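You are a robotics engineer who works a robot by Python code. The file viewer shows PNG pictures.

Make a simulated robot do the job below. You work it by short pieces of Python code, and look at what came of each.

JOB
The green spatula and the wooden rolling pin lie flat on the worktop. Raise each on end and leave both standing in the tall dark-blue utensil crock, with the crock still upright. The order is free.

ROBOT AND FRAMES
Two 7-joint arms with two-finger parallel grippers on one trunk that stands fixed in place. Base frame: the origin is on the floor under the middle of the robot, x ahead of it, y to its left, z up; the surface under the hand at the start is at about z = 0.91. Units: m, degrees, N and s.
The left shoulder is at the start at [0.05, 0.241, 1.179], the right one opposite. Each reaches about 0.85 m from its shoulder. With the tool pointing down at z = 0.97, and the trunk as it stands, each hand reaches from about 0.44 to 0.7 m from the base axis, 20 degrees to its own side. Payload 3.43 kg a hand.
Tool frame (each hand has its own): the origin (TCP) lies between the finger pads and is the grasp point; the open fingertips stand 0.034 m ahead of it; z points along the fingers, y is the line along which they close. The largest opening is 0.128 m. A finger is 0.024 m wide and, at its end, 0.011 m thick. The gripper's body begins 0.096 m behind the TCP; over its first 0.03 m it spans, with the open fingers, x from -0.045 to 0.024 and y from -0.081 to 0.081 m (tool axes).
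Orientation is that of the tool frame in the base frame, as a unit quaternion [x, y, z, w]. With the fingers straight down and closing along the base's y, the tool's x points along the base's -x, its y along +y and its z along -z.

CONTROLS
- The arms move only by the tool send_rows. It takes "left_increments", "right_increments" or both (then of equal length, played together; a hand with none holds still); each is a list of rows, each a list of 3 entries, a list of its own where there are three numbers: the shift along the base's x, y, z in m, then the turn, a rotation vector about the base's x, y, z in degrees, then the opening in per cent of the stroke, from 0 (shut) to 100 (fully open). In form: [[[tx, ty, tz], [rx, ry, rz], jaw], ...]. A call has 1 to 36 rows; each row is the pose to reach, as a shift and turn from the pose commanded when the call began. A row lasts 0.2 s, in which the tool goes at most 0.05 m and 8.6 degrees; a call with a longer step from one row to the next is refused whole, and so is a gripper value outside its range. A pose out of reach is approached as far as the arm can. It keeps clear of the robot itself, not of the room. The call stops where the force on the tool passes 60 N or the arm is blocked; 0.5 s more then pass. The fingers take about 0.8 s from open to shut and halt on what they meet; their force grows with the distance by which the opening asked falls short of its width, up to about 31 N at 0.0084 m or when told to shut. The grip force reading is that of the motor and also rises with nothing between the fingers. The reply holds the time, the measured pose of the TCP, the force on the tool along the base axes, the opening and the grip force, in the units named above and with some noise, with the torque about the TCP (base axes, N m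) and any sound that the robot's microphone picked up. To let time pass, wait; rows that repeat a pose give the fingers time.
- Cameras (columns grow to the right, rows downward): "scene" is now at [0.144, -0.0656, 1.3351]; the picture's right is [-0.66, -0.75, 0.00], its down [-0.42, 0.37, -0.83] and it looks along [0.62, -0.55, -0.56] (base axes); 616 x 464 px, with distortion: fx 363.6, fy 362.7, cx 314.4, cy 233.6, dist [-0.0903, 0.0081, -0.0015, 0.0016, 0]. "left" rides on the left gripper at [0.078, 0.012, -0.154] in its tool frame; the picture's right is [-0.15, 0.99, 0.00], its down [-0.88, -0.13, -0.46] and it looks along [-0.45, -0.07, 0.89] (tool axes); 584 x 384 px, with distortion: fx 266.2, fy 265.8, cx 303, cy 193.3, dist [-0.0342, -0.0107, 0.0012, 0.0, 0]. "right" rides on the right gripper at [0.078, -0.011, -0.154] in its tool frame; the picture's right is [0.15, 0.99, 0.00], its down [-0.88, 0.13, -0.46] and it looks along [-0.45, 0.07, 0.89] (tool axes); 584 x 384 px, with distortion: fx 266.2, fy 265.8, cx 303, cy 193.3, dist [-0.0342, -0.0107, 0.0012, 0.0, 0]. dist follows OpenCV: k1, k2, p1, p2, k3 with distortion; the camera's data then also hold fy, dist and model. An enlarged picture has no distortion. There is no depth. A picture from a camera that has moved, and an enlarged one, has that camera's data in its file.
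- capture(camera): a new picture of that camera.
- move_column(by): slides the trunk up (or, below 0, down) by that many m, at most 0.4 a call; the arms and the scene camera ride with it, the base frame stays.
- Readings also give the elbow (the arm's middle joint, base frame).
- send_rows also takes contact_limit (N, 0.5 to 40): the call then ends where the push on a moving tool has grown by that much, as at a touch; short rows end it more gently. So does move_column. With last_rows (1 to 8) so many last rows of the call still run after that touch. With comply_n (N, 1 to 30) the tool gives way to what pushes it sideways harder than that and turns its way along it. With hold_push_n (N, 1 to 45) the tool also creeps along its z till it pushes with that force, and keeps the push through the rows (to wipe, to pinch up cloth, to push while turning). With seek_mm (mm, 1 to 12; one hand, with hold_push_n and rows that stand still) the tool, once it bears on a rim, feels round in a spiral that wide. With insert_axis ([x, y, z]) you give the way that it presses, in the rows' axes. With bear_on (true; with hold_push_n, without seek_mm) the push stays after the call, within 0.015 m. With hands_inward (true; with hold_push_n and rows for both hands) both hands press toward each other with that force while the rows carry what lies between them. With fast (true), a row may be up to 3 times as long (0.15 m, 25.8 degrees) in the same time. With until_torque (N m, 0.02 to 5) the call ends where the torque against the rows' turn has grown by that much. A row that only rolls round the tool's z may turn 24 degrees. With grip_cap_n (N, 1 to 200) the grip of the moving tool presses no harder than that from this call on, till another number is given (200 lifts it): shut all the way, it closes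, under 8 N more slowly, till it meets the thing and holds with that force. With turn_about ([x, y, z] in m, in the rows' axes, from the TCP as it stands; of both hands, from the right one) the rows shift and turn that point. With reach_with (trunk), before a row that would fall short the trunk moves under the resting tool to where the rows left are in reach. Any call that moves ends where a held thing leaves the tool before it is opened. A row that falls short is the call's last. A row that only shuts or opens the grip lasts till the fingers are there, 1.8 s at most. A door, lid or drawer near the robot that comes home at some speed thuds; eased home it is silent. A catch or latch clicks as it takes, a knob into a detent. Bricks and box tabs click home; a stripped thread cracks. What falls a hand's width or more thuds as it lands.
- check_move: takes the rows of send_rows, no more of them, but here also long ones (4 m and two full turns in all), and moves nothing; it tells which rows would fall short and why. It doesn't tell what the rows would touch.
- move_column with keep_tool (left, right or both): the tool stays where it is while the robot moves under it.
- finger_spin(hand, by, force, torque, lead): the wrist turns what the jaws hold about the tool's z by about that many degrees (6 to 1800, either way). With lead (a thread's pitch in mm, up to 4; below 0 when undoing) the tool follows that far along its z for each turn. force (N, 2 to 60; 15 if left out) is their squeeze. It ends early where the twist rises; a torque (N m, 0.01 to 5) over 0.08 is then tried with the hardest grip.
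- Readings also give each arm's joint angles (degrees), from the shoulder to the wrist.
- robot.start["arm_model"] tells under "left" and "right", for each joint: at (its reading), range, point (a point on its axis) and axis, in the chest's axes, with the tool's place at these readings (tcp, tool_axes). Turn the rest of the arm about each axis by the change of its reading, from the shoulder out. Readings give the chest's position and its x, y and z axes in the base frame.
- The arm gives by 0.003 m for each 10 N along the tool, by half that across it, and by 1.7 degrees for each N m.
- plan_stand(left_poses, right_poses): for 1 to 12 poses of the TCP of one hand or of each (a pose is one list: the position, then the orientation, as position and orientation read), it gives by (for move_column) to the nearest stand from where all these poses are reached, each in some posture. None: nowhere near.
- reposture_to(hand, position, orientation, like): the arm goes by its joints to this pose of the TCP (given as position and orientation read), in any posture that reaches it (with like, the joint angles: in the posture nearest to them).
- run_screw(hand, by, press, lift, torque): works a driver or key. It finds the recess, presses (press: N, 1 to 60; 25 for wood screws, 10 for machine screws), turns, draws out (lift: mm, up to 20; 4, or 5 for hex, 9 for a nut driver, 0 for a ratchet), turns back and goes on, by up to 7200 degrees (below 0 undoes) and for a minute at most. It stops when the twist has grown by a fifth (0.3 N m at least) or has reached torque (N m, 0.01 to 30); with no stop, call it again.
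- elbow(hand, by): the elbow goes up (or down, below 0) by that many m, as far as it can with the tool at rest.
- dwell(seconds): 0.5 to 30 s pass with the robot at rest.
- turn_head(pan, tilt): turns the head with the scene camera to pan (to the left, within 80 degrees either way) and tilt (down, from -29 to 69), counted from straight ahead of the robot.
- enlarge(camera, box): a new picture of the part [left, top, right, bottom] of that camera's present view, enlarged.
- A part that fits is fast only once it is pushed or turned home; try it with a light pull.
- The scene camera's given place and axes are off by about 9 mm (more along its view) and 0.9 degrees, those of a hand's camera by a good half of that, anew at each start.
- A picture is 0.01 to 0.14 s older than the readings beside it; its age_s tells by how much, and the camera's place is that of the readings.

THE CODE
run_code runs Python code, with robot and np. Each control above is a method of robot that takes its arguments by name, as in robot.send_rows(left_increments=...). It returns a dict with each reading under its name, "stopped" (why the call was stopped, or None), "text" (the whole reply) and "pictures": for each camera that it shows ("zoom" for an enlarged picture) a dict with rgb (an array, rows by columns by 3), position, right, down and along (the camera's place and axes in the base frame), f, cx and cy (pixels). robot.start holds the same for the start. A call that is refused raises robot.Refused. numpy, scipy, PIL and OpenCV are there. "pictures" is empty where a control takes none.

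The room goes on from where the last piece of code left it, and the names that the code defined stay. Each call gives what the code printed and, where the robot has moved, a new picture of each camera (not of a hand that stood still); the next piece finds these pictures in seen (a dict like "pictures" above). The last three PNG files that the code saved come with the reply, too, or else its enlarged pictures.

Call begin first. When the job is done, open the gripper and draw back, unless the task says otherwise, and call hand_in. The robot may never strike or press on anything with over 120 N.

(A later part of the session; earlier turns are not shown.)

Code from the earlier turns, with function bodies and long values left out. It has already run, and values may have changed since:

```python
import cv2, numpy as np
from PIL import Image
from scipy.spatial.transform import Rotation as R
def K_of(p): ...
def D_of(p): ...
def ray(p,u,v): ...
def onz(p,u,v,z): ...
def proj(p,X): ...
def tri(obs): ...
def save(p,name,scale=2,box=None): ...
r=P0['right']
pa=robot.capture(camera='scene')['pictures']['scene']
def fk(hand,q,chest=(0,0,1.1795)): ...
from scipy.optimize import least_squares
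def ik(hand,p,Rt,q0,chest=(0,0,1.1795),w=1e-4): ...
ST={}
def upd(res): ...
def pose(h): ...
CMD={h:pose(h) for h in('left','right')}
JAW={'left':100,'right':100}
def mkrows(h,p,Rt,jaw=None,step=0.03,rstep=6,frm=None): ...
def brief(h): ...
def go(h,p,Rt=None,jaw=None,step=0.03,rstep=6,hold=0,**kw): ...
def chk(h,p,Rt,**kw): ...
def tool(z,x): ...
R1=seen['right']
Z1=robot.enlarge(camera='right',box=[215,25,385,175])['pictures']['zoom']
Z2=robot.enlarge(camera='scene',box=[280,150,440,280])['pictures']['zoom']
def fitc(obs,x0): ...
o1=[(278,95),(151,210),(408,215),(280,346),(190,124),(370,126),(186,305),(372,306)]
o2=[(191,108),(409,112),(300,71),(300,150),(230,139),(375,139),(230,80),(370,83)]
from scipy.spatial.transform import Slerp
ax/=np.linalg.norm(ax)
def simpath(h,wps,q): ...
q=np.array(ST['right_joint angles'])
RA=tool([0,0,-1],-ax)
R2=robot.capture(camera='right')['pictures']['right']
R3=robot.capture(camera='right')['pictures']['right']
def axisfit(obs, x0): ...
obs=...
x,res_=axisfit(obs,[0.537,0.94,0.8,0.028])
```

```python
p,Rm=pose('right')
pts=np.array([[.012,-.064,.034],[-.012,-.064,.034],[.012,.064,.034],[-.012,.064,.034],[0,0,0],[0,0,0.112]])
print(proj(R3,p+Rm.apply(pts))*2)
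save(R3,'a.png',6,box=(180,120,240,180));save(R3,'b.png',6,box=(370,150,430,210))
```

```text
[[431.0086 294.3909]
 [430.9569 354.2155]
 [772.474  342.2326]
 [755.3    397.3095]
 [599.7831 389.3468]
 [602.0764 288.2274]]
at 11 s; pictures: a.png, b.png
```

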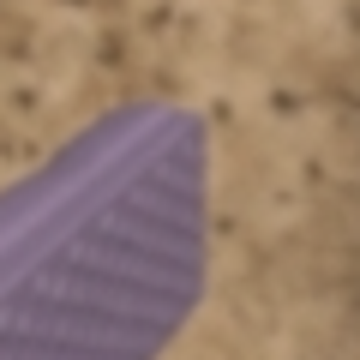

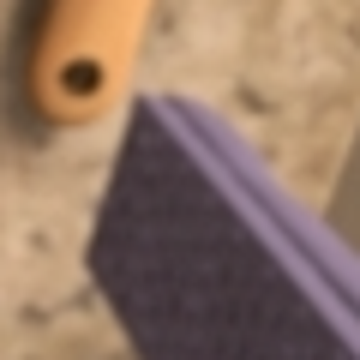

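```python
views=[r,R1,R2,R3]
sift=cv2.SIFT_create(contrastThreshold=0.01)
# rectify each view on the worktop plane, match there
def ortho(p,z=0.91,res=0.001,x0=0.2,y0=-0.85,n=650):
    gx,gy=np.meshgrid(x0+np.arange(n)*res,y0+np.arange(n)*res)
    X=np.stack([gx.ravel(),gy.ravel(),np.full(n*n,z)],1)
    uv=proj(p,X).reshape(n,n,2).astype(np.float32)
    return cv2.remap(np.asarray(p['rgb']).astype(np.uint8),uv[...,0],uv[...,1],cv2.INTER_CUBIC),uv
O=[ortho(v) for v in views]
G=[cv2.cvtColor(o[0],cv2.COLOR_RGB2GRAY).astype(np.float32) for o in O]
G=[cv2.GaussianBlur(g,(0,0),1.2)-cv2.GaussianBlur(g,(0,0),6) for g in G]
M=[]
h=16;sr=22
for i in range(4):
  for j in range(i+1,4):
    c=0
    for yy in range(50,600,20):
      for xx in range(50,600,20):
        u,v=O[i][1][yy,xx]
        if not(10<u<574 and 10<v<250):continue
        X=np.array([0.2+xx*.001,-.85+yy*.001])
        if (X-[0.2436,-0.4894])@[0.665,-0.747]<0.025: continue
        T=G[i][yy-h:yy+h+1,xx-h:xx+h+1]
        if T.std()<2 or T.std()>11: continue
        S=cv2.matchTemplate(G[j][yy-h-sr:yy+h+sr+1,xx-h-sr:xx+h+sr+1],T,cv2.TM_CCOEFF_NORMED)
        _,mx,_,(a_,b_)=cv2.minMaxLoc(S)
        if mx<0.75 or min(a_,b_)<1 or max(a_,b_)>2*sr-1: continue
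        da=0.5*(S[b_,a_-1]-S[b_,a_+1])/(S[b_,a_-1]-2*mx+S[b_,a_+1]);db=0.5*(S[b_-1,a_]-S[b_+1,a_])/(S[b_-1,a_]-2*mx+S[b_+1,a_])
        X2=[0.2+(xx+a_+da-sr)*.001,-.85+(yy+b_+db-sr)*.001,0.91]
        u2,v2=proj(views[j],X2)[0]
        if not(10<u2<574 and 10<v2<250):continue
        M.append((i,j,u,v,u2,v2));c+=1
    print(i,j,c)
def corr(p,x):
    A=np.stack([p['right'],p['down'],p['along']],1);q=dict(p)
    q['position']=np.array(p['position'])+A@x[:3];B=A@R.from_rotvec(x[3:6]).as_matrix()
    q['right'],q['down'],q['along']=B.T;return q
p3,Rm3=pose('right')
tipw=p3+Rm3.apply(pts[:4]);tipo=np.array([[428.3,278.3],[428,338.3],[785.7,332],[768.7,386.7]])/2-0.25
def f(x):
    V=[corr(v,x) for v in views];out=[]
    for i,j,u,v,u2,v2 in M: out+=list((onz(V[i],u,v,x[6])-onz(V[j],u2,v2,x[6]))[:2]/0.001)
    e=(proj(V[3],tipw)-tipo).mean(0)
    return np.r_[out,e*1.5,x[:3]/0.003,x[3:6]/0.006]
s=least_squares(f,np.r_[np.zeros(6),0.91],loss='soft_l1');XC=s.x
print(XC[:3],np.degrees(XC[3:6]),XC[6],np.median(abs(f(np.r_[np.zeros(6),.91])[:-8])),np.median(abs(s.fun[:-8])),s.fun[-8:])
```

```text
0 1 125
0 2 127
0 3 106
1 2 164
1 3 121
2 3 203
[-0.0044 -0.0034  0.0191] [ 0.1379  0.2892 -0.2664] 0.8891756993996274 1.8660843566571383 0.5555191776466795 [ 2.9797 15.4989 -1.4808 -1.1464  6.3807  0.4011  0.8411 -0.7749]
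at 11 s; pictures: none, as the robot has not moved
```

```python
for zt in (0.90,0.905,0.91,0.915):
    s=least_squares(lambda x:f(np.r_[x,zt]),np.zeros(6),loss='soft_l1');x=s.x
    V=[corr(v,x) for v in views]
    print(zt,x[:3],np.degrees(x[3:6]),np.median(abs(s.fun[:-8])),s.cost,s.fun[-8:-6]/1.5)
    print('   rim',fitc([(corr(Z1,x),o1)],[.49,-.64,1.087,.058])[0],fitc([(corr(Z1,x),o1),(Z2,o2)],[.49,-.64,1.087,.058])[0])
    print('   hole',tri([(V[2],729/2,277/2),(V[3],767/2,325/2),(V[0],735/2,332/2)]))
    if zt==0.91: XC=x
```

```text
0.9 [-0.0034  0.0018  0.0121] [ 0.2181  0.3089 -0.3082] 0.6692738955564326 2438.9911007828528 [0.57   4.0581]
   rim [ 0.4159 -0.5564  1.3645  0.    ] [ 0.4962 -0.637   1.0843  0.0574]
   hole (array([ 0.4712, -0.362 ,  0.9105]), [0.0008314429766375544, 0.0007353321669591027, 0.00029354653282324435])
0.905 [-0.003   0.0042  0.0088] [ 0.2509  0.3186 -0.3241] 0.7081917171538055 2459.204780191072 [-0.0171  1.3673]
   rim [ 0.4161 -0.5558  1.3685  0.    ] [ 0.4972 -0.6377  1.0838  0.0579]
   hole (array([ 0.4711, -0.3618,  0.9154]), [0.0007897608372578716, 0.0007200795196536224, 0.00032003697095980626])
0.91 [-0.0025  0.0064  0.0056] [ 0.2708  0.3221 -0.3371] 0.7388363439902734 2489.3076694178617 [-0.5783 -1.0768]
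   rim [ 0.4162 -0.5552  1.3724  0.    ] [ 0.4981 -0.6384  1.0834  0.0583]
   hole (array([ 0.471 , -0.3616,  0.9201]), [0.0007549466045682899, 0.0007210949891557083, 0.00035506480176518673])
0.915 [-0.0021  0.0087  0.0024] [ 0.3044  0.3286 -0.3546] 0.7731526120202115 2528.829671519041 [-1.1625 -3.5762]
   rim [ 0.4164 -0.5546  1.3763  0.    ] [ 0.4991 -0.639   1.083   0.0588]
   hole (array([ 0.4709, -0.3614,  0.925 ]), [0.0007163768320670095, 0.0007176791791589105, 0.0003866646336183179])
at 11 s; pictures: none, as the robot has not moved
```

```python
XC=least_squares(lambda x:f(np.r_[x,0.907]),np.zeros(6),loss='soft_l1').x
C=lambda p:corr(p,XC)
x,res_=axisfit([(C(p),u,v) for p,u,v in obs],[0.537,0.94,0.8,0.028]);print(x,np.degrees(x[2]),res_)
zc=0.907+0.028
E1=np.mean([onz(C(p),u,v,zc) for p,u,v in [(R2,580/2,45/2),(R2,671/2,57/2),(R3,569/2,14/2),(R3,698/2,38/2)]],0)
E2=np.mean([onz(C(p),u,v,zc) for p,u,v in [(R2,533/2,428/2),(R2,603/2,433/2),(R3,515/2,515/2),(R3,603/2,520/2)]],0)
PC=(E1+E2)/2;ax=(E2-E1)/np.linalg.norm(E2-E1);print(E1,E2,PC,np.linalg.norm(E2-E1),np.degrees(np.arctan2(ax[1],ax[0])))
print(onz(C(R2),557/2,507/2,zc),onz(C(r),481/2,200/2,zc))
CR=np.array([0.4975,-0.638,1.084])
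RA=tool([0,0,-1],-ax)
GP=PC-0.012*ax
CMD['right']=pose('right')
res=go('right',[GP[0],GP[1],1.0],RA,jaw=80)
res=go('right',[GP[0],GP[1],0.952],RA,contact_limit=5)
```

```text
[0.5453 0.9342 0.7878 0.0276] 45.13967871936404 [ 0.0001 -0.0008  0.0008 -0.0006  0.0009 -0.0002 -0.0002  0.0005 -0.0004
  0.0015  0.0003  0.0025  0.0003  0.0003 -0.0022 -0.001   0.0009 -0.0004
 -0.0022]
[ 0.4528 -0.523   0.935 ] [ 0.6409 -0.333   0.935 ] [ 0.5468 -0.428   0.935 ] 0.26736899124125313 45.280683215193605
[ 0.6959 -0.2779  0.935 ] [ 0.3934 -0.5776  0.935 ]
right t 11.9 p [0.5381, -0.4363, 0.9997] q [-0.385, 0.923, -0.001, 0.001] F [0.2, 1.5, 0.4] T [-0.02, 0.0, -0.03] w 0.1021 gf 0.1 
   j [99.2, -11.7, 94.5, 68.1, 80.8, 90.8, 78.6] el [0.3545, -0.1983, 1.226] stopped None
right t 14.2 p [0.5385, -0.4358, 0.9499] q [-0.385, 0.923, -0.001, 0.001] F [-1.0, -1.1, -0.5] T [0.01, -0.01, 0.0] w 0.1021 gf 0.0 
   j [94.8, -12.1, 96.6, 69.4, 83.8, 86.3, 77.9] el [0.3587, -0.1938, 1.2021] stopped None
at 14 s; pictures: scene, right
```

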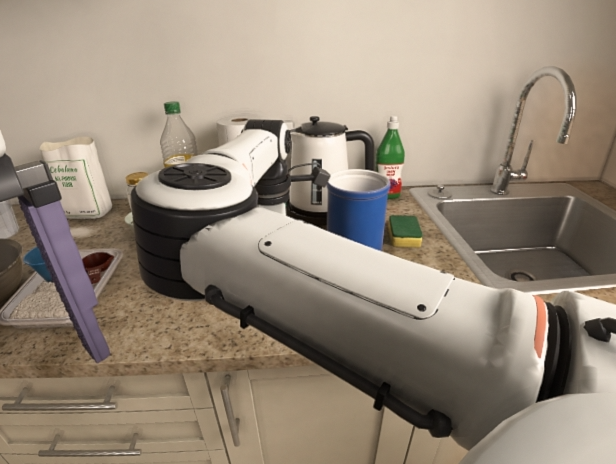

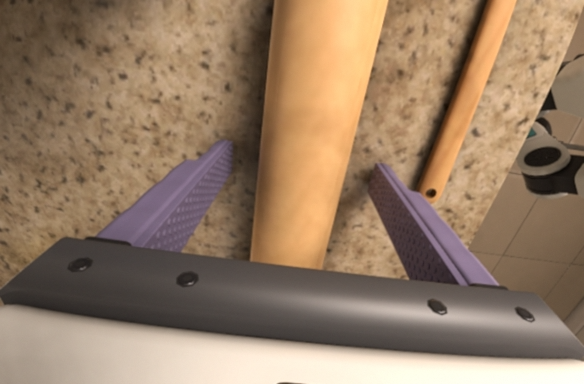

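```python
res=go('right',[GP[0],GP[1],0.934],RA,step=0.001,contact_limit=3)
```

```text
!! time: 17.0
left_position: [0.371, -0.0357, 1.1711]
left_orientation: [0.0, 1.0, 0.0, 0.0]
left_ft_force: [0.4, 1.0, 0.4]
left_wrist_torque: [0.01, 0.01, 0.01]
left_grip_width: 0.128
left_grip_force: 0.0
left_joint angles: [120.2, 5.7, -83.6, 83.7, 119.4, -101.5, 82.8]
left_elbow: [0.3149, 0.2518, 1.3359]
right_position: [0.5373, -0.4352, 0.9437]
right_orientation: [-0.385, 0.923, -0.001, 0.001]
right_ft_force: [0.2, -0.3, 1.3]
right_wrist_torque: [0.03, 0.05, -0.01]
right_grip_width: 0.1021
right_grip_force: 0.0
right_joint angles: [94.2, -12.1, 96.9, 69.4, 84.1, 85.7, 77.8]
right_elbow: [0.3525, -0.1946, 1.1999]
right joints allow a turn about the tool's z of: [90.0, -250.0]
trunk travel left (down, up): [-0.351, 0.05]
chest position: [-0.0004, 0.0009, 1.1802]
chest axes: [[1.0, 0.0, 0.0], [0.0, 1.0, -0.0001], [0.0, 0.0001, 1.0]]
head pan, tilt: [-50.0, 29.9]
stopped in row 11 (right hand): the force on the tool changed by as much as was asked; the commanded pose now lies on the row's line, as far along as the tool got
right t 17.0 p [0.5373, -0.4352, 0.9437] q [-0.385, 0.923, -0.001, 0.001] F [0.2, -0.3, 1.3] T [0.03, 0.05, -0.01] w 0.1021 gf 0.0 
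   j [94.2, -12.1, 96.9, 69.4, 84.1, 85.7, 77.8] el [0.3525, -0.1946, 1.1999] stopped stopped in row 11 (right hand): the force on the tool changed by as much as was asked; the commanded pose now lies on the row's line, as far along as the tool got
at 17 s; pictures: scene, right
```

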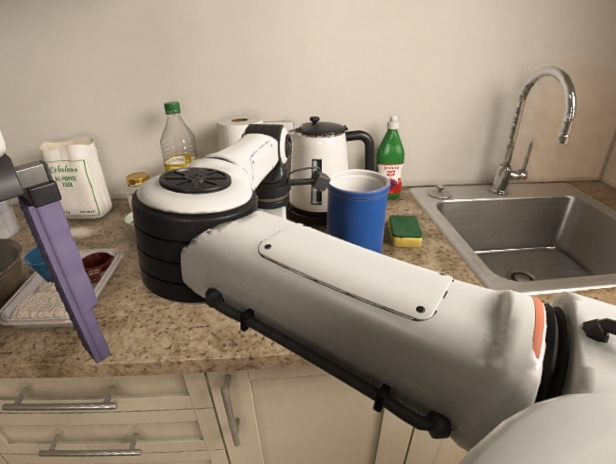

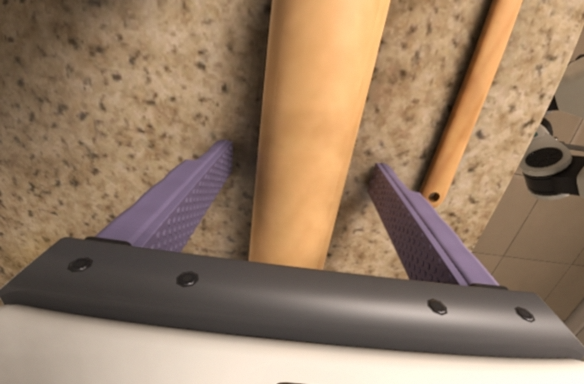

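```python
XC=least_squares(lambda x:f(np.r_[x,0.9097]),np.zeros(6),loss='soft_l1').x
res=go('right',[GP[0],GP[1],0.9475],RA)
res=go('right',[GP[0],GP[1],0.9475],RA,jaw=55)
res=go('right',[GP[0],GP[1],0.9475],RA,jaw=0,hold=3)
pg=pose('right')
res=go('right',[GP[0],GP[1],0.985],RA,step=0.008,hold=4)
```

```text
right t 17.6 p [0.5375, -0.437, 0.9487] q [-0.385, 0.923, -0.001, 0.001] F [0.2, 0.4, 0.1] T [0.01, -0.01, -0.01] w 0.1021 gf 0.1 
   j [94.6, -11.9, 96.7, 69.1, 83.9, 86.1, 77.9] el [0.3572, -0.1988, 1.2003] stopped None
right t 18.3 p [0.5399, -0.4372, 0.9481] q [-0.385, 0.923, 0.003, 0.0] F [0.5, 0.3, 0.3] T [-0.03, 0.01, 0.0] w 0.0698 gf 0.0 
   j [94.5, -11.3, 96.8, 68.3, 83.8, 86.5, 78.1] el [0.3572, -0.202, 1.2022] stopped None
right t 19.5 p [0.5399, -0.4372, 0.9482] q [-0.385, 0.923, 0.003, 0.0] F [-1.7, 0.0, 0.0] T [0.02, 0.0, 0.04] w 0.055 gf 31.1 
   j [94.5, -11.3, 96.7, 68.3, 83.8, 86.5, 78.1] el [0.3572, -0.202, 1.2022] stopped None
right t 21.4 p [0.5388, -0.437, 0.9837] q [-0.385, 0.923, -0.001, 0.0] F [0.6, -1.2, -5.0] T [-0.03, 0.04, 0.01] w 0.055 gf 30.1 
   j [97.7, -11.6, 94.8, 68.0, 81.8, 89.8, 78.6] el [0.3548, -0.1961, 1.2166] stopped None
at 21 s; pictures: scene, right
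```

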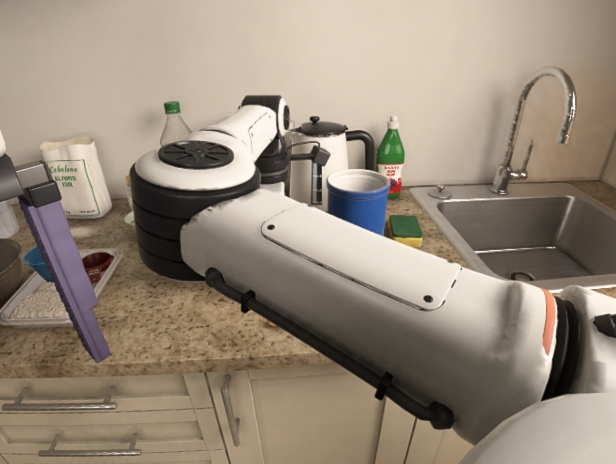

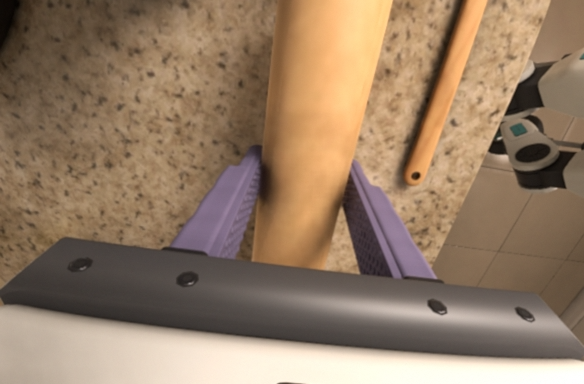

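```python
res=go('right',[0.505,-0.405,1.16],RA,step=0.02)
ZD=np.array([0.45,-0.893,0]);ZD/=np.linalg.norm(ZD)
RI=tool(ZD,[0,0,1])
LB,LT=0.2245,0.2005
def pinends(p,Rm): return np.array(p)+Rm.apply([-LB,0,0.009]),np.array(p)+Rm.apply([LT,0,0.009])
p0,R0=CMD['right'];p1=np.array([0.455,-0.50,1.345])
sl=Slerp([0,1],R.concatenate([R0,RI]))
for t in np.linspace(0,1,9): print(*pinends(p0*(1-t)+p1*t,sl(t)))
print(chk('right',p1,RI,step=0.02,rstep=4))
```

```text
right t 23.9 p [0.5035, -0.406, 1.1597] q [-0.385, 0.923, -0.001, 0.001] F [-0.2, 0.3, -5.1] T [-0.03, 0.01, 0.0] w 0.055 gf 30.5 
   j [115.7, -15.1, 90.2, 67.4, 69.1, 105.2, 79.6] el [0.3254, -0.1788, 1.3103] stopped None
[ 0.663  -0.2455  1.151 ] [ 0.3639 -0.5475  1.151 ]
[ 0.6357 -0.2453  1.1353] [ 0.3761 -0.5736  1.2092]
[ 0.6063 -0.2558  1.1189] [ 0.3906 -0.59    1.2686]
[ 0.5761 -0.2771  1.1042] [ 0.4063 -0.5965  1.3273]
[ 0.5466 -0.3088  1.0932] [ 0.4218 -0.5933  1.3832]
[ 0.519  -0.3495  1.0879] [ 0.4359 -0.5812  1.4343]
[ 0.4945 -0.3977  1.09  ] [ 0.4474 -0.5618  1.4792]
[ 0.4743 -0.4514  1.1006] [ 0.4554 -0.5367  1.5165]
[ 0.4591 -0.508   1.1205] [ 0.4591 -0.508   1.5455]
right hand would fall short: row 10, 12, 13, 14, 15, 16, 17, 18, 19, 20, 21, 22, 23, 24, 25, 26, 27, 28 (row 10: the arm would meet the robot's body; short by 0.005 m and 2.0 degrees; another posture of the arm reaches the last pose; with reach_with the robot looks for a place from which the rows are in reach)
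at 24 s; pictures: scene, right
```

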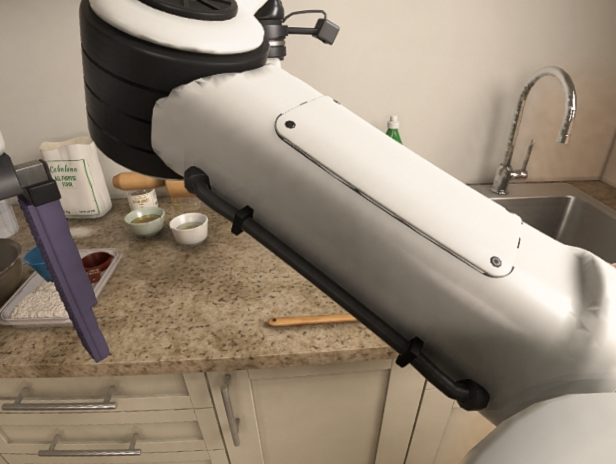

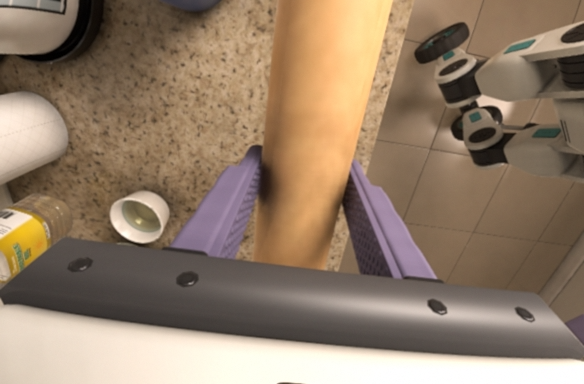

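```python
def multirows(h,wps,step=0.04,rstep=7,jaw=None):
    p0,R0=CMD[h];rows=[];pp,Rp=p0,R0;j=JAW[h] if jaw is None else jaw
    for p,Rt in wps:
        p=np.array(p,float);n=int(max(1,np.ceil(np.linalg.norm(p-pp)/step),np.ceil(np.degrees((Rt*Rp.inv()).magnitude())/rstep)))
        sl=Slerp([0,1],R.concatenate([Rp,Rt]))
        for t in np.linspace(0,1,n+1)[1:]:
            rows.append([list(map(float,pp*(1-t)+p*t-p0)),list(map(float,(sl(t)*R0.inv()).as_rotvec(degrees=True))),j])
        pp,Rp=p,Rt
    return rows
def chkm(h,wps,**kw):
    rows=multirows(h,wps,**kw);return len(rows),robot.check_move(**{h+'_increments':rows})['text']
for ang in (-45,-63,-80):
  zd=[np.cos(np.radians(ang)),np.sin(np.radians(ang)),0];Rt=tool(zd,[0,0,1])
  for mid in (None,[0.50,-0.50,1.19]):
    w=([] if mid is None else [(mid,RA)])+[([0.4975,-0.62,1.36],Rt),([0.4975,-0.63,1.14],Rt)]
    print(ang,mid,chkm('right',w))
```

```text
-45 None (24, "right hand would fall short: row 14, 21, 22, 23, 24 (row 14: the arm would meet the robot's body; short by 0.007 m and 3.0 degrees; another posture of the arm reaches the last pose; with reach_with the robot looks for a place from which the rows are in reach)")
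-45 [0.5, -0.5, 1.19] (27, 'every row is in reach')
-63 None (22, "right hand would fall short: row 10, 14, 22 (row 10: the arm would meet the robot's body; short by 0.018 m and 7.0 degrees; another posture of the arm reaches the last pose; with reach_with the robot looks for a place from which the rows are in reach)")
-63 [0.5, -0.5, 1.19] (25, "right hand would fall short: row 15, 18, 25 (row 15: the arm would meet the robot's body; short by 0.012 m and 6.0 degrees; another posture of the arm reaches the last pose; with reach_with the robot looks for a place from which the rows are in reach)")
-80 None (21, "right hand would fall short: row 10, 15 (row 10: the arm would meet the robot's body; short by 0.019 m and 7.0 degrees; another posture of the arm reaches the last pose; with reach_with the robot looks for a place from which the rows are in reach)")
-80 [0.5, -0.5, 1.19] (24, 'right hand would fall short: row 14, 15, 16, 17, 18, 19, 20, 21, 22, 23, 24 (row 14: the arm would meet the other arm; short by 0.005 m and 3.0 degrees; another posture of the arm reaches the last pose; with reach_with the robot looks for a place from which the rows are in reach)')
at 24 s; pictures: scene
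```

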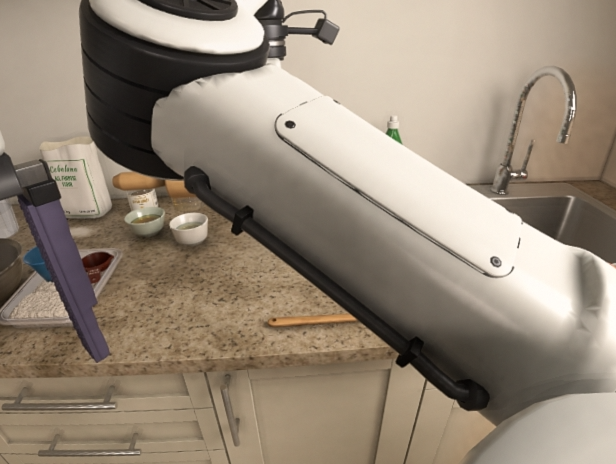

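```python
RL=tool([0.0,-0.68,-0.73],[0,0.73,-0.68])
CMD['left']=pose('left')
t=chk('left',[0.52,0.04,1.20],RL);print(t)
if t.startswith('every'): res=go('left',[0.52,0.04,1.20],RL)
RI=tool([.707,-.707,0],[0,0,1])
mid=np.array([0.50,-0.50,1.19]);top=np.array([0.49,-0.62,1.36])
sl=Slerp([0,1],R.concatenate([RA,RI]))
for t in np.linspace(0,1,9): print(*pinends(mid*(1-t)+top*t,sl(t)))
print(chkm('right',[(mid,RA),(top,RI)],step=0.02,rstep=4.5))
```

```text
every row is in reach
left t 27.7 p [0.52, 0.0401, 1.1983] q [0.66, 0.656, -0.26, 0.258] F [-1.1, 0.0, 0.3] T [0.03, -0.01, 0.0] w 0.128 gf 0.0 
   j [95.7, 28.2, -61.1, 74.2, 114.5, -88.2, -36.3] el [0.327, 0.3734, 1.2179] stopped None
[ 0.658  -0.3405  1.181 ] [ 0.3589 -0.6425  1.181 ]
[ 0.6313 -0.3393  1.1663] [ 0.3806 -0.6756  1.2347]
[ 0.6031 -0.35    1.1494] [ 0.4042 -0.6977  1.2912]
[ 0.5753 -0.3729  1.1329] [ 0.4281 -0.7085  1.348 ]
[ 0.5495 -0.4075  1.1193] [ 0.4504 -0.7082  1.4027]
[ 0.5275 -0.4524  1.111 ] [ 0.4696 -0.6979  1.4531]
[ 0.5107 -0.5057  1.11  ] [ 0.4843 -0.6792  1.4971]
[ 0.5001 -0.5647  1.1179] [ 0.4935 -0.6545  1.5333]
[ 0.4964 -0.6264  1.1355] [ 0.4964 -0.6264  1.5605]
(32, 'every row is in reach')
at 28 s; pictures: scene, left
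```

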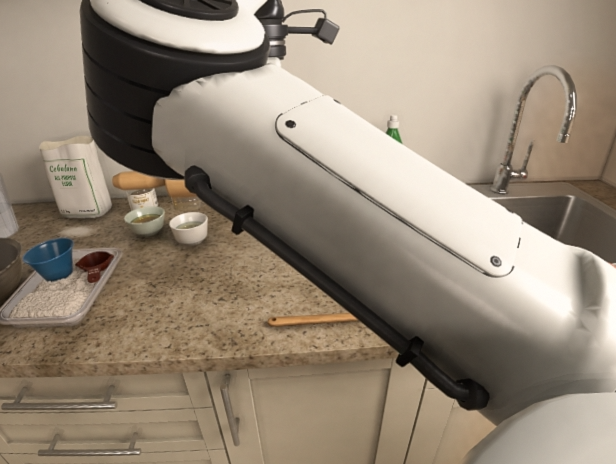

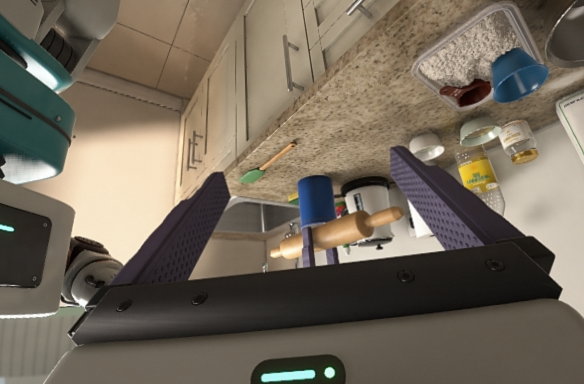

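```python
def gom(h,wps,step=0.03,rstep=6,hold=0,jaw=None,**kw):
    rows=multirows(h,wps,step,rstep,jaw);rows+=[rows[-1]]*hold
    assert len(rows)<=36,len(rows)
    t=robot.check_move(**{h+'_increments':rows})['text']
    if not t.startswith('every'): print('NOT MOVED',t);return None
    res=upd(robot.send_rows(**{h+'_increments':rows},**kw))
    if jaw is not None: JAW[h]=jaw
    p,Rt=wps[-1];pm,Rm=pose(h)
    if res['stopped'] or np.linalg.norm(pm-p)>0.006 or (Rm*Rt.inv()).magnitude()>0.04:
        CMD[h]=(pm,Rm);print('!!',res['text'])
    else: CMD[h]=(np.array(p,float),Rt)
    brief(h);return res
top=np.array([0.49,-0.62,1.375])
res=gom('right',[(mid,RA),(top,RI)],step=0.02,rstep=4.5,hold=3)
pl=robot.capture(camera='left')['pictures']['left']
Image.fromarray(pl['rgb']).rotate(180).resize((1168,768),Image.BICUBIC).save('a.png')
```

```text
right t 36.0 p [0.4897, -0.621, 1.3747] q [0.654, -0.268, 0.653, 0.271] F [0.1, -0.5, -5.4] T [0.04, 0.01, -0.02] w 0.055 gf 31.0 
   j [160.1, -8.3, 127.3, 106.6, -11.6, -25.1, 30.9] el [0.1669, -0.2161, 1.4674] stopped None
at 36 s; pictures: scene, right, a.png
```

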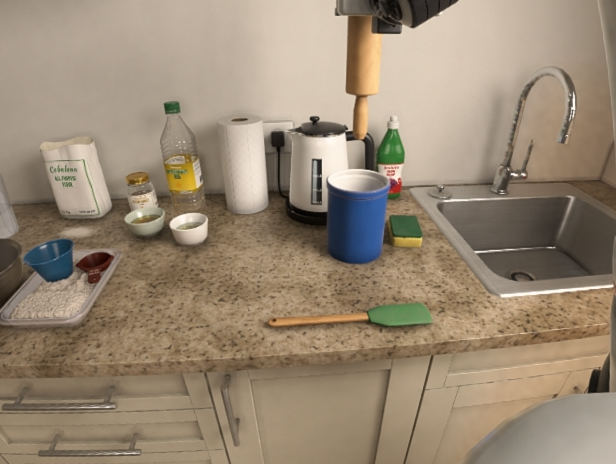

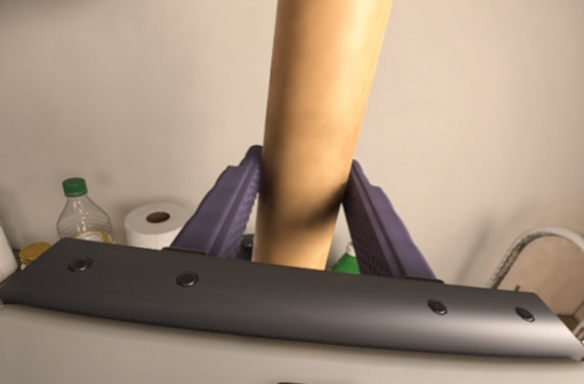

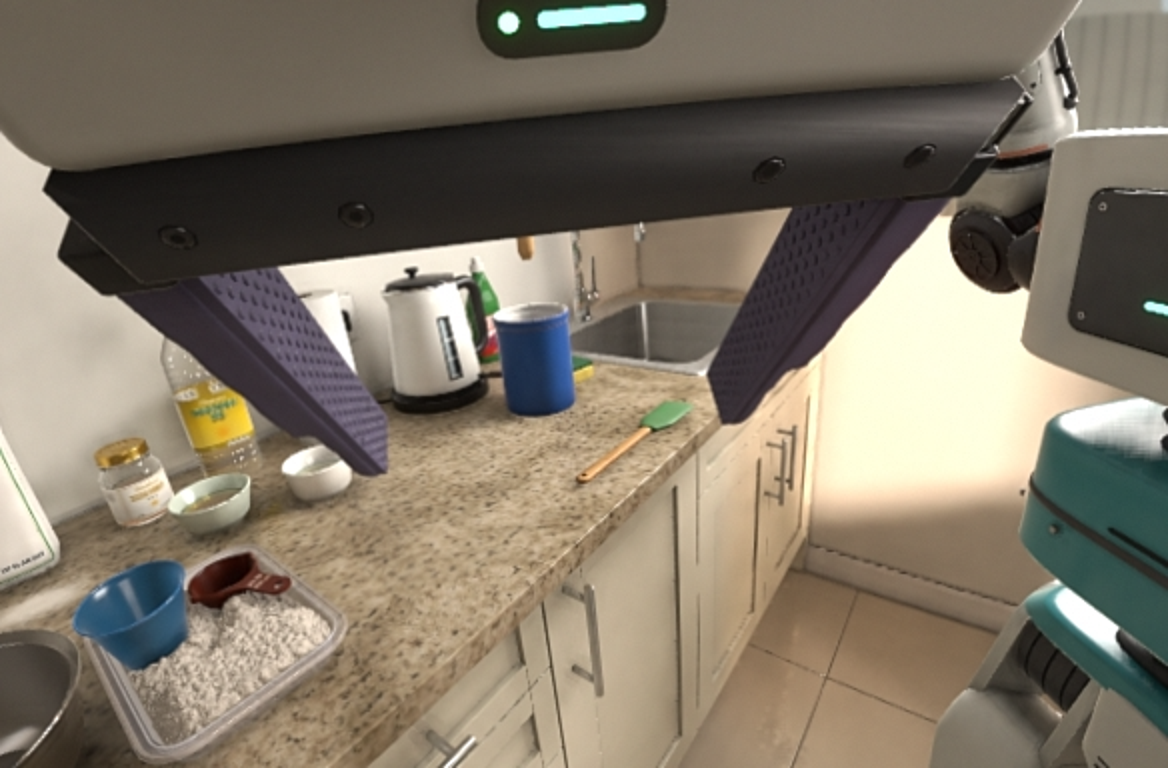

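```python
TIP=np.array([-LB,0,0.009])
def tcp_for(tip,Rt,off=None): return np.array(tip)-Rt.apply(TIP if off is None else off)
res=gom('right',[(tcp_for([CR[0],CR[1],1.10],RI),RI)],step=0.015,hold=2)
Zs=robot.enlarge(camera='scene',box=[280,100,440,270])['pictures']['zoom']
Zl=robot.enlarge(camera='left',box=[270,165,370,265])['pictures']['zoom']
print(proj(Zs,pinends(*pose('right'))[0]),proj(Zl,pinends(*pose('right'))[0]))
```

```text
right t 38.0 p [0.4918, -0.6313, 1.3258] q [0.654, -0.269, 0.653, 0.272] F [-0.2, -0.1, -5.1] T [0.03, 0.0, -0.02] w 0.055 gf 31.4 
   j [152.4, -7.3, 124.6, 109.8, -9.9, -33.9, 34.5] el [0.2018, -0.2191, 1.4466] stopped None
[[298.805 195.236]] [[275.3185 274.49  ]]
at 38 s; pictures: scene, right, 051_zoom.png, 052_zoom.png
```

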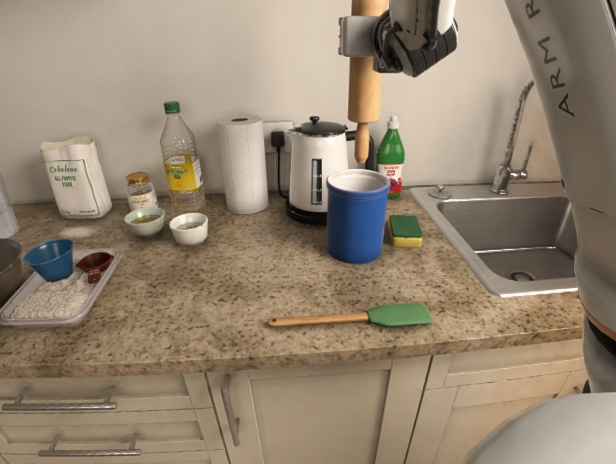

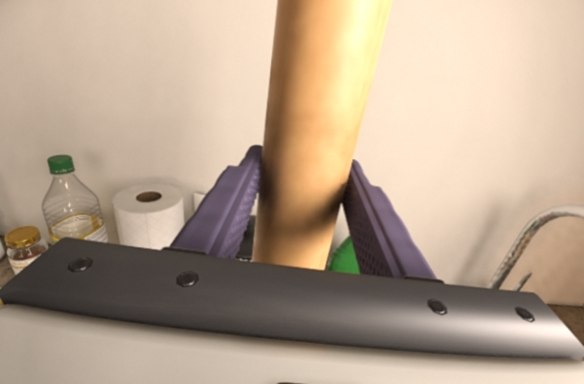

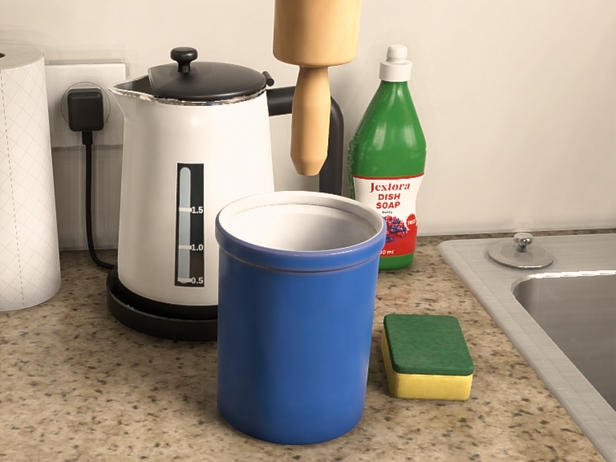

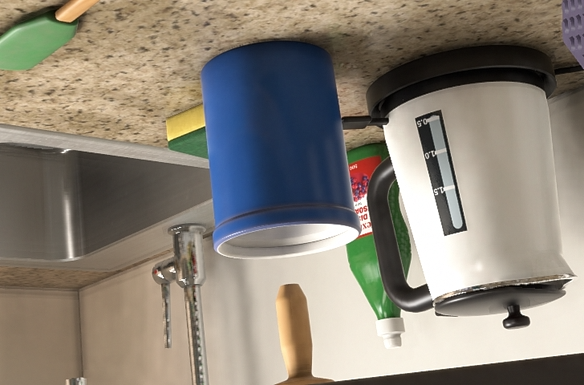

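```python
t1=tri([(Zs,308,172),(Zl,290,285)]);c1=tri([(Zs,301,221),(Zl,287,240.5)]);print(t1,c1,t1[0]-c1[0])
b1=tri([(Zs,315,57),(Zl,303,385)]);print(b1)
def lateral(p,a,b):
    # horizontal offset, across the view, between two picture points at the crock's range
    out=[]
    for u,v in (a,b):
        o,d=ray(p,u,v);dh=d[:2]/np.linalg.norm(d[:2]);out.append(o+d*np.linalg.norm(CR[:2]-o[:2])/np.linalg.norm(d[:2]))
    return out[0]-out[1]
print(lateral(Zs,(308,172),(301,221)),lateral(Zl,(290,285),(287,240.5)))
```

```text
(array([ 0.508 , -0.6657,  1.1078]), [0.001314521170660567, 0.0013145211706606908]) (array([ 0.5101, -0.6636,  1.0696]), [0.0011024426486294363, 0.0011024426486297108]) [-0.0021 -0.0021  0.0382]
(array([ 0.5087, -0.6658,  1.1906]), [0.001271155588355338, 0.001271155588355664])
[-0.0023 -0.0015  0.037 ] [-0.002   0.0001  0.0372]
at 38 s; pictures: none, as the robot has not moved
```

```python
print('kettle knob',tri([(Zs,184,55),(Zl,517,320)])[0]-c1[0],'handle',tri([(Zs,335,120),(Zl,395,290)])[0]-c1[0])
ZD=np.array([.7071,-.7071,0])
pc=CMD['right'][0]+np.array([0.002,0.001,0])
res=gom('right',[(pc+[0,0,-0.03],RI),(pc+[0,0,-0.15]-0.008*ZD,RI)],step=0.015,hold=2,contact_limit=3)
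Zs=robot.enlarge(camera='scene',box=[280,100,440,270])['pictures']['zoom']
Zl=robot.enlarge(camera='left',box=[270,165,370,265])['pictures']['zoom']
```

```text
kettle knob [ 0.1966 -0.0967  0.0782] handle [ 0.0983 -0.2004  0.0183]
right t 44.6 p [0.4868, -0.6248, 1.1742] q [0.654, -0.269, 0.653, 0.272] F [-1.5, 0.3, -5.4] T [0.01, 0.03, -0.02] w 0.055 gf 30.5 
   j [131.8, -3.6, 128.7, 118.7, 6.3, -57.9, 33.9] el [0.2905, -0.2366, 1.375] stopped None
at 45 s; pictures: scene, right, 056_zoom.png, 057_zoom.png
```

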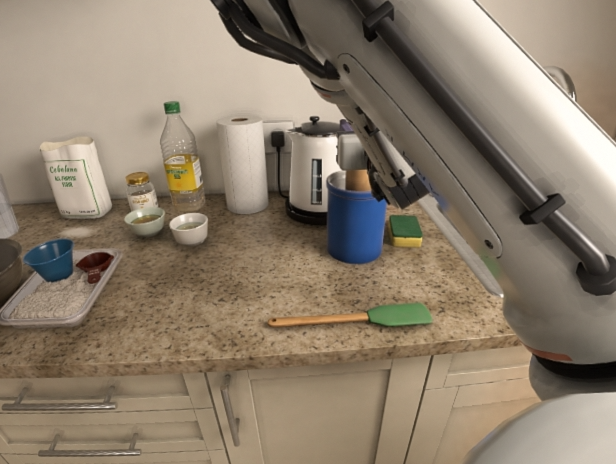

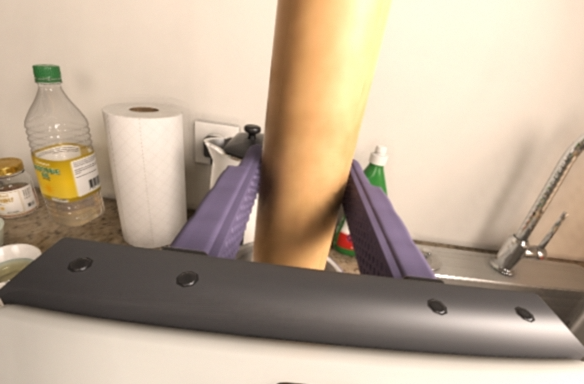

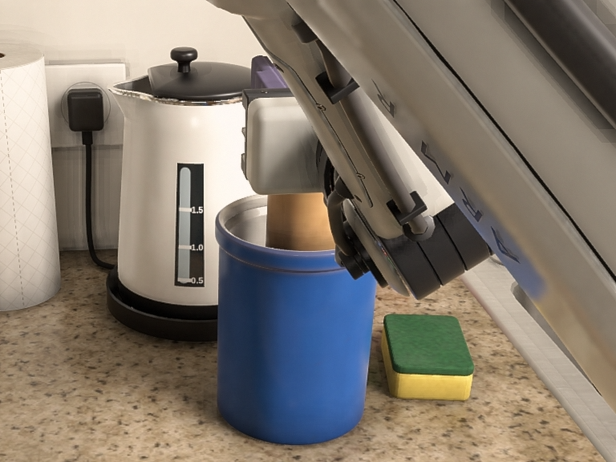

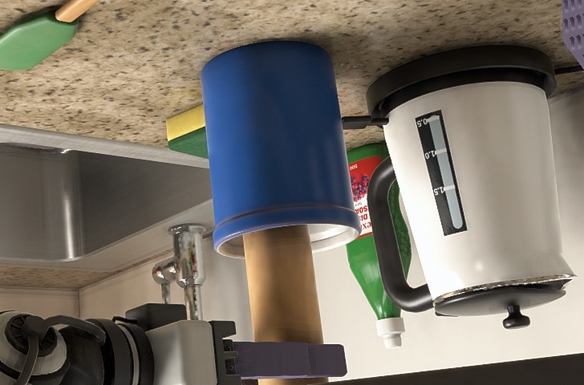

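```python
TIP=np.array([-0.219,0,0.009])
tip=CMD['right'][0]+RI.apply(TIP);print(tip)
RI9=R.from_rotvec(np.radians(9)*np.cross([0,0,1],ZD))*RI;print(RI9.apply([1,0,0]))
res=gom('right',[(tcp_for(tip+[0,0,-0.015],RI9),RI9)],step=0.005,rstep=1,hold=3)
res=gom('right',[(tcp_for([tip[0],tip[1],0.912],RI9),RI9)],step=0.0015,contact_limit=3.5)
Zl=robot.enlarge(camera='left',box=[270,165,370,265])['pictures']['zoom']
```

```text
[ 0.4938 -0.6313  0.9555]
[ 0.1106 -0.1106  0.9877]
right t 47.1 p [0.5109, -0.6482, 1.1587] q [0.704, -0.291, 0.599, 0.248] F [-1.2, 0.5, -5.8] T [0.02, 0.04, -0.01] w 0.055 gf 31.2 
   j [134.5, 0.7, 129.3, 109.9, -2.1, -43.2, 34.8] el [0.2794, -0.262, 1.3887] stopped None
!! time: 51.1
left_position: [0.5199, 0.0405, 1.1982]
left_orientation: [0.659, 0.657, -0.259, 0.259]
left_ft_force: [1.5, -0.1, 0.0]
left_wrist_torque: [0.0, -0.01, -0.02]
left_grip_width: 0.128
left_grip_force: 0.0
left_joint angles: [95.5, 28.4, -61.1, 74.6, 114.3, -88.0, -36.1]
left_elbow: [0.3294, 0.3738, 1.2167]
right_position: [0.5128, -0.6488, 1.138]
right_orientation: [0.702, -0.291, 0.6, 0.249]
right_ft_force: [0.7, 0.1, -1.8]
right_wrist_torque: [-0.03, 0.01, 0.0]
right_grip_width: 0.055
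right_grip_force: 30.8
right_joint angles: [131.3, 1.4, 130.0, 110.0, 0.0, -46.0, 34.8]
right_elbow: [0.2892, -0.2642, 1.3733]
right joints allow a turn about the tool's z of: [170.0, -360.0]
trunk travel left (down, up): [-0.35, 0.051]
chest position: [0.0011, -0.0006, 1.1781]
chest axes: [[1.0, 0.0, -0.0002], [0.0, 1.0, 0.0002], [0.0002, -0.0002, 1.0]]
head pan, tilt: [-50.0, 29.9]
stopped in row 18 (right hand): the force on the tool changed by as much as was asked; the commanded pose now lies on the row's line, as far along as the tool got
right t 51.1 p [0.5128, -0.6488, 1.138] q [0.702, -0.291, 0.6, 0.249] F [0.7, 0.1, -1.8] T [-0.03, 0.01, 0.0] w 0.055 gf 30.8 
   j [131.3, 1.4, 130.0, 110.0, 0.0, -46.0, 34.8] el [0.2892, -0.2642, 1.3733] stopped stopped in row 18 (right hand): the force on the tool changed by as much as was asked; the commanded pose now lies on the row's line, as far along as the tool got
at 51 s; pictures: scene, right, 063_zoom.png
```

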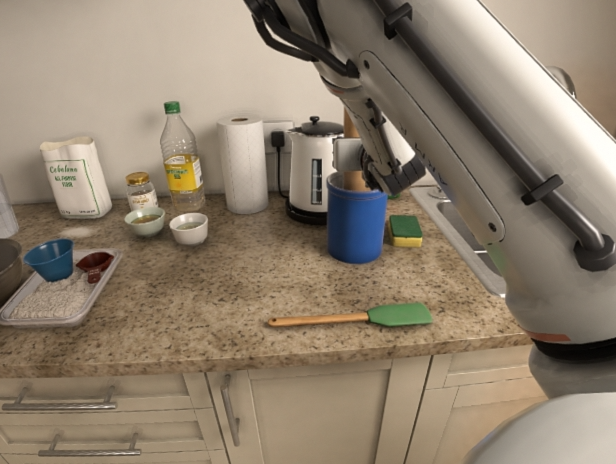

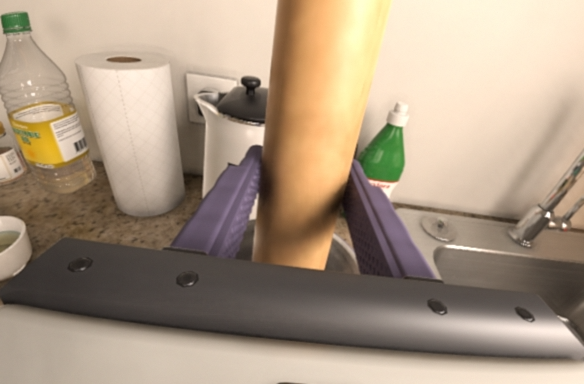

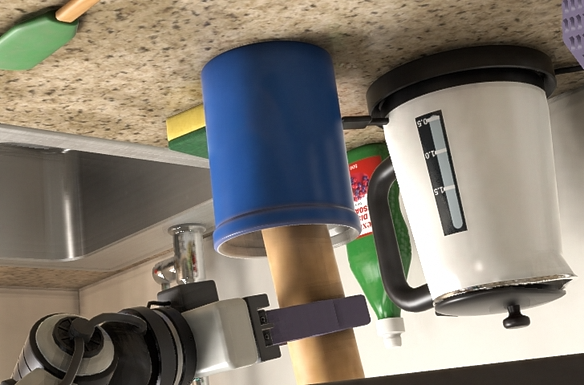

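```python
p,Rm=CMD['right'];tip=p+Rm.apply(TIP);print(tip)
Rn=R.from_rotvec(np.radians(2.5)*np.cross([0,0,1],ZD))*Rm
res=gom('right',[(tcp_for(tip,Rn),Rn)],step=0.001,rstep=0.3,contact_limit=3)
upd(robot.dwell(seconds=1));brief('right')
Zl=robot.enlarge(camera='left',box=[270,165,370,265])['pictures']['zoom']
```

```text
[ 0.495  -0.631   0.9203]
right t 53.5 p [0.5189, -0.6553, 1.1371] q [0.716, -0.296, 0.584, 0.244] F [-0.2, -0.6, -0.7] T [0.13, 0.13, -0.01] w 0.055 gf 30.8 
   j [132.3, 2.6, 130.1, 107.1, -3.0, -41.2, 35.5] el [0.2855, -0.2727, 1.379] stopped None
right t 54.5 p [0.5188, -0.6552, 1.1371] q [0.715, -0.296, 0.584, 0.244] F [0.3, -0.4, -0.1] T [0.09, 0.09, -0.01] w 0.055 gf 30.8 
   j [132.3, 2.6, 130.1, 107.1, -3.0, -41.3, 35.5] el [0.2855, -0.2727, 1.379] stopped None
at 54 s; pictures: scene, right, 068_zoom.png
```

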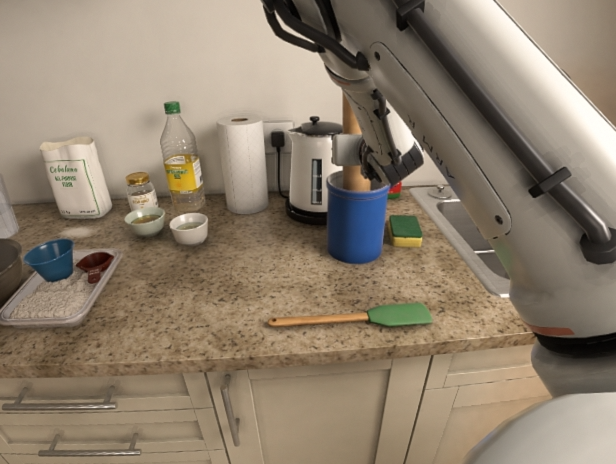

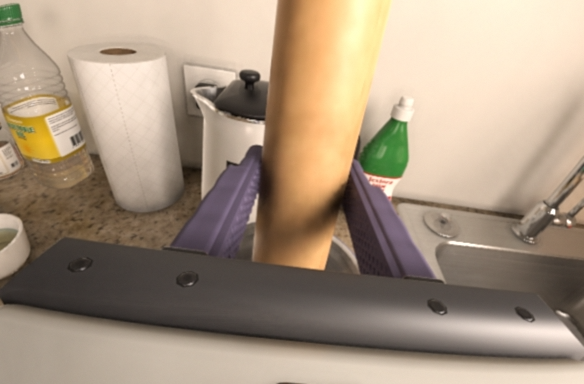

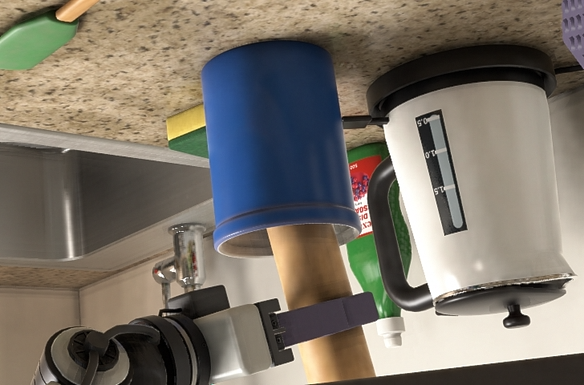

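```python
p,Rm=CMD['right']
res=go('right',p,Rm,jaw=47,hold=4)
upd(robot.dwell(seconds=1.5));brief('right')
res=go('right',p,Rm,jaw=56,hold=3)
upd(robot.dwell(seconds=1));brief('right')
Zl=robot.enlarge(camera='left',box=[270,165,370,265])['pictures']['zoom']
```

```text
right t 57.1 p [0.5195, -0.6559, 1.1374] q [0.716, -0.295, 0.585, 0.243] F [-0.5, 0.3, -0.1] T [0.01, 0.02, -0.04] w 0.0602 gf 0.1 
   j [132.1, 2.8, 130.1, 106.8, -2.9, -41.3, 35.5] el [0.2875, -0.2719, 1.3763] stopped None
right t 58.6 p [0.5193, -0.6558, 1.1373] q [0.716, -0.295, 0.585, 0.243] F [-0.2, 0.5, 0.3] T [-0.03, -0.02, 0.03] w 0.0602 gf 0.0 
   j [132.1, 2.8, 130.1, 106.9, -2.9, -41.3, 35.5] el [0.2886, -0.2725, 1.3735] stopped None
right t 60.0 p [0.5193, -0.6558, 1.1373] q [0.716, -0.295, 0.585, 0.243] F [-0.9, -0.1, 0.3] T [0.01, -0.03, -0.03] w 0.072 gf 0.1 
   j [132.1, 2.8, 130.1, 106.9, -2.9, -41.3, 35.5] el [0.2886, -0.2725, 1.3735] stopped None
right t 61.0 p [0.5193, -0.6558, 1.1373] q [0.716, -0.295, 0.585, 0.243] F [0.5, 0.1, 0.3] T [-0.01, 0.01, -0.03] w 0.072 gf 0.1 
   j [132.1, 2.8, 130.1, 106.9, -2.9, -41.3, 35.5] el [0.2886, -0.2725, 1.3735] stopped None
at 61 s; pictures: scene, right, 074_zoom.png
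```

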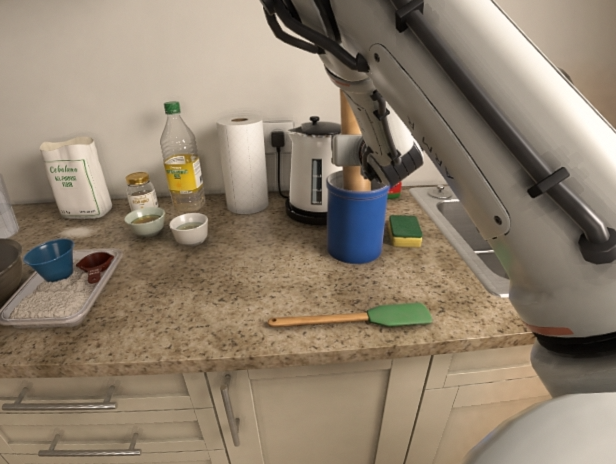

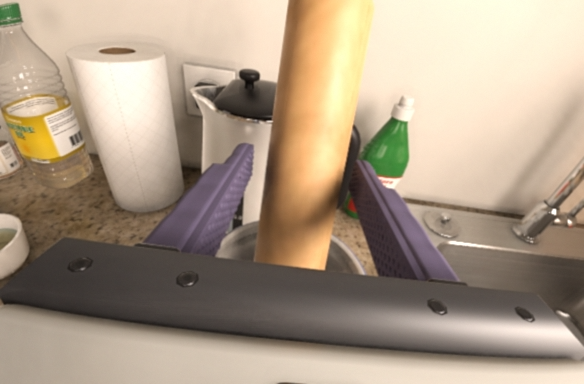

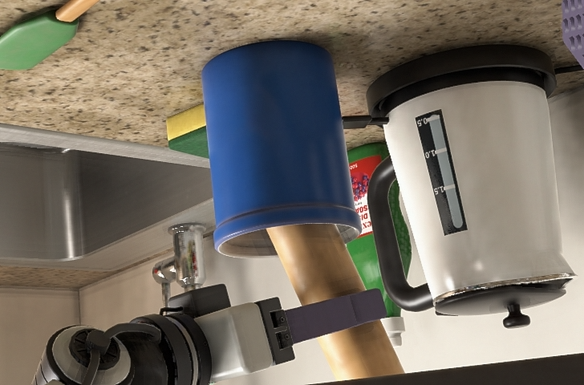

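```python
p,Rm=CMD['right']
res=go('right',p,Rm,jaw=75,hold=1)
Rn=R.from_rotvec(np.radians(28)*np.cross([0,0,1],ZD))*RI
res=gom('right',[(p-0.05*ZD+[0,0,0.02],Rm),(p-0.10*ZD+[0,0,0.05],Rn)],step=0.012,rstep=3)
Zl=robot.enlarge(camera='left',box=[270,165,370,265])['pictures']['zoom']
```

```text
right t 62.0 p [0.5193, -0.6558, 1.1373] q [0.716, -0.295, 0.585, 0.243] F [0.3, 1.2, -0.7] T [0.02, -0.01, 0.01] w 0.0959 gf 0.1 
   j [132.1, 2.8, 130.1, 106.9, -2.9, -41.3, 35.5] el [0.2886, -0.2725, 1.3735] stopped None
right t 64.7 p [0.4463, -0.5855, 1.1867] q [0.793, -0.326, 0.475, 0.196] F [0.0, 0.7, 0.3] T [0.01, 0.01, 0.05] w 0.0959 gf 0.0 
   j [162.4, -3.1, 134.1, 119.9, -25.9, -14.2, 38.5] el [0.1564, -0.2363, 1.4693] stopped None
at 65 s; pictures: scene, right, 079_zoom.png
```

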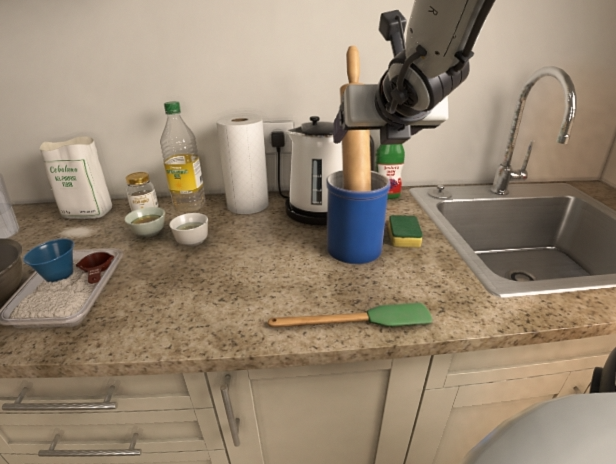

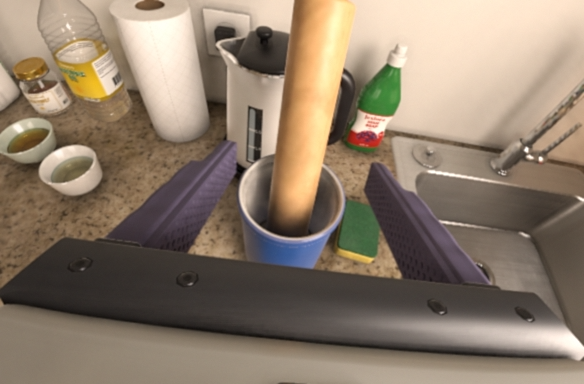

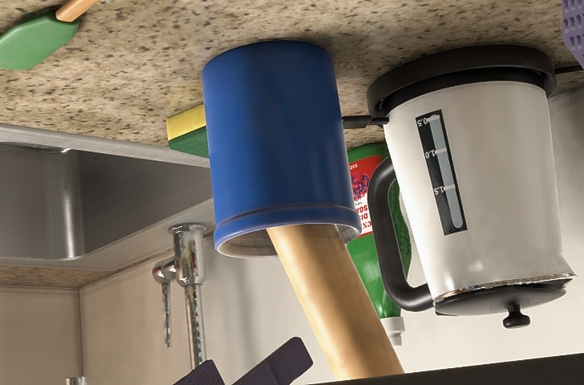

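```python
def pitched(deg,zd=ZD): return R.from_rotvec(np.radians(deg)*np.cross([0,0,1],zd))*tool(zd,[0,0,1])
Rn=pitched(58)
res=gom('right',[(np.r_[CR[:2],1.20]-0.03*ZD,Rn)],step=0.012,rstep=4,jaw=100,hold=2)
R4=robot.capture(camera='right')['pictures']['right']
uv=proj(C(R4),CR)[0];print(uv)
Z4=robot.enlarge(camera='right',box=[int(uv[0]-85),int(uv[1]-75),int(uv[0]+85),int(uv[1]+75)])['pictures']['zoom']
```

```text
right t 66.8 p [0.475, -0.6164, 1.199] q [0.889, -0.367, 0.254, 0.105] F [0.1, 0.9, -0.6] T [-0.03, 0.0, 0.02] w 0.1284 gf 0.3 
   j [162.1, 17.3, 144.2, 79.6, -7.7, 44.2, 8.8] el [0.1545, -0.3437, 1.4553] stopped None
[298.628 168.212]
at 67 s; pictures: scene, right, 084_zoom.png
```

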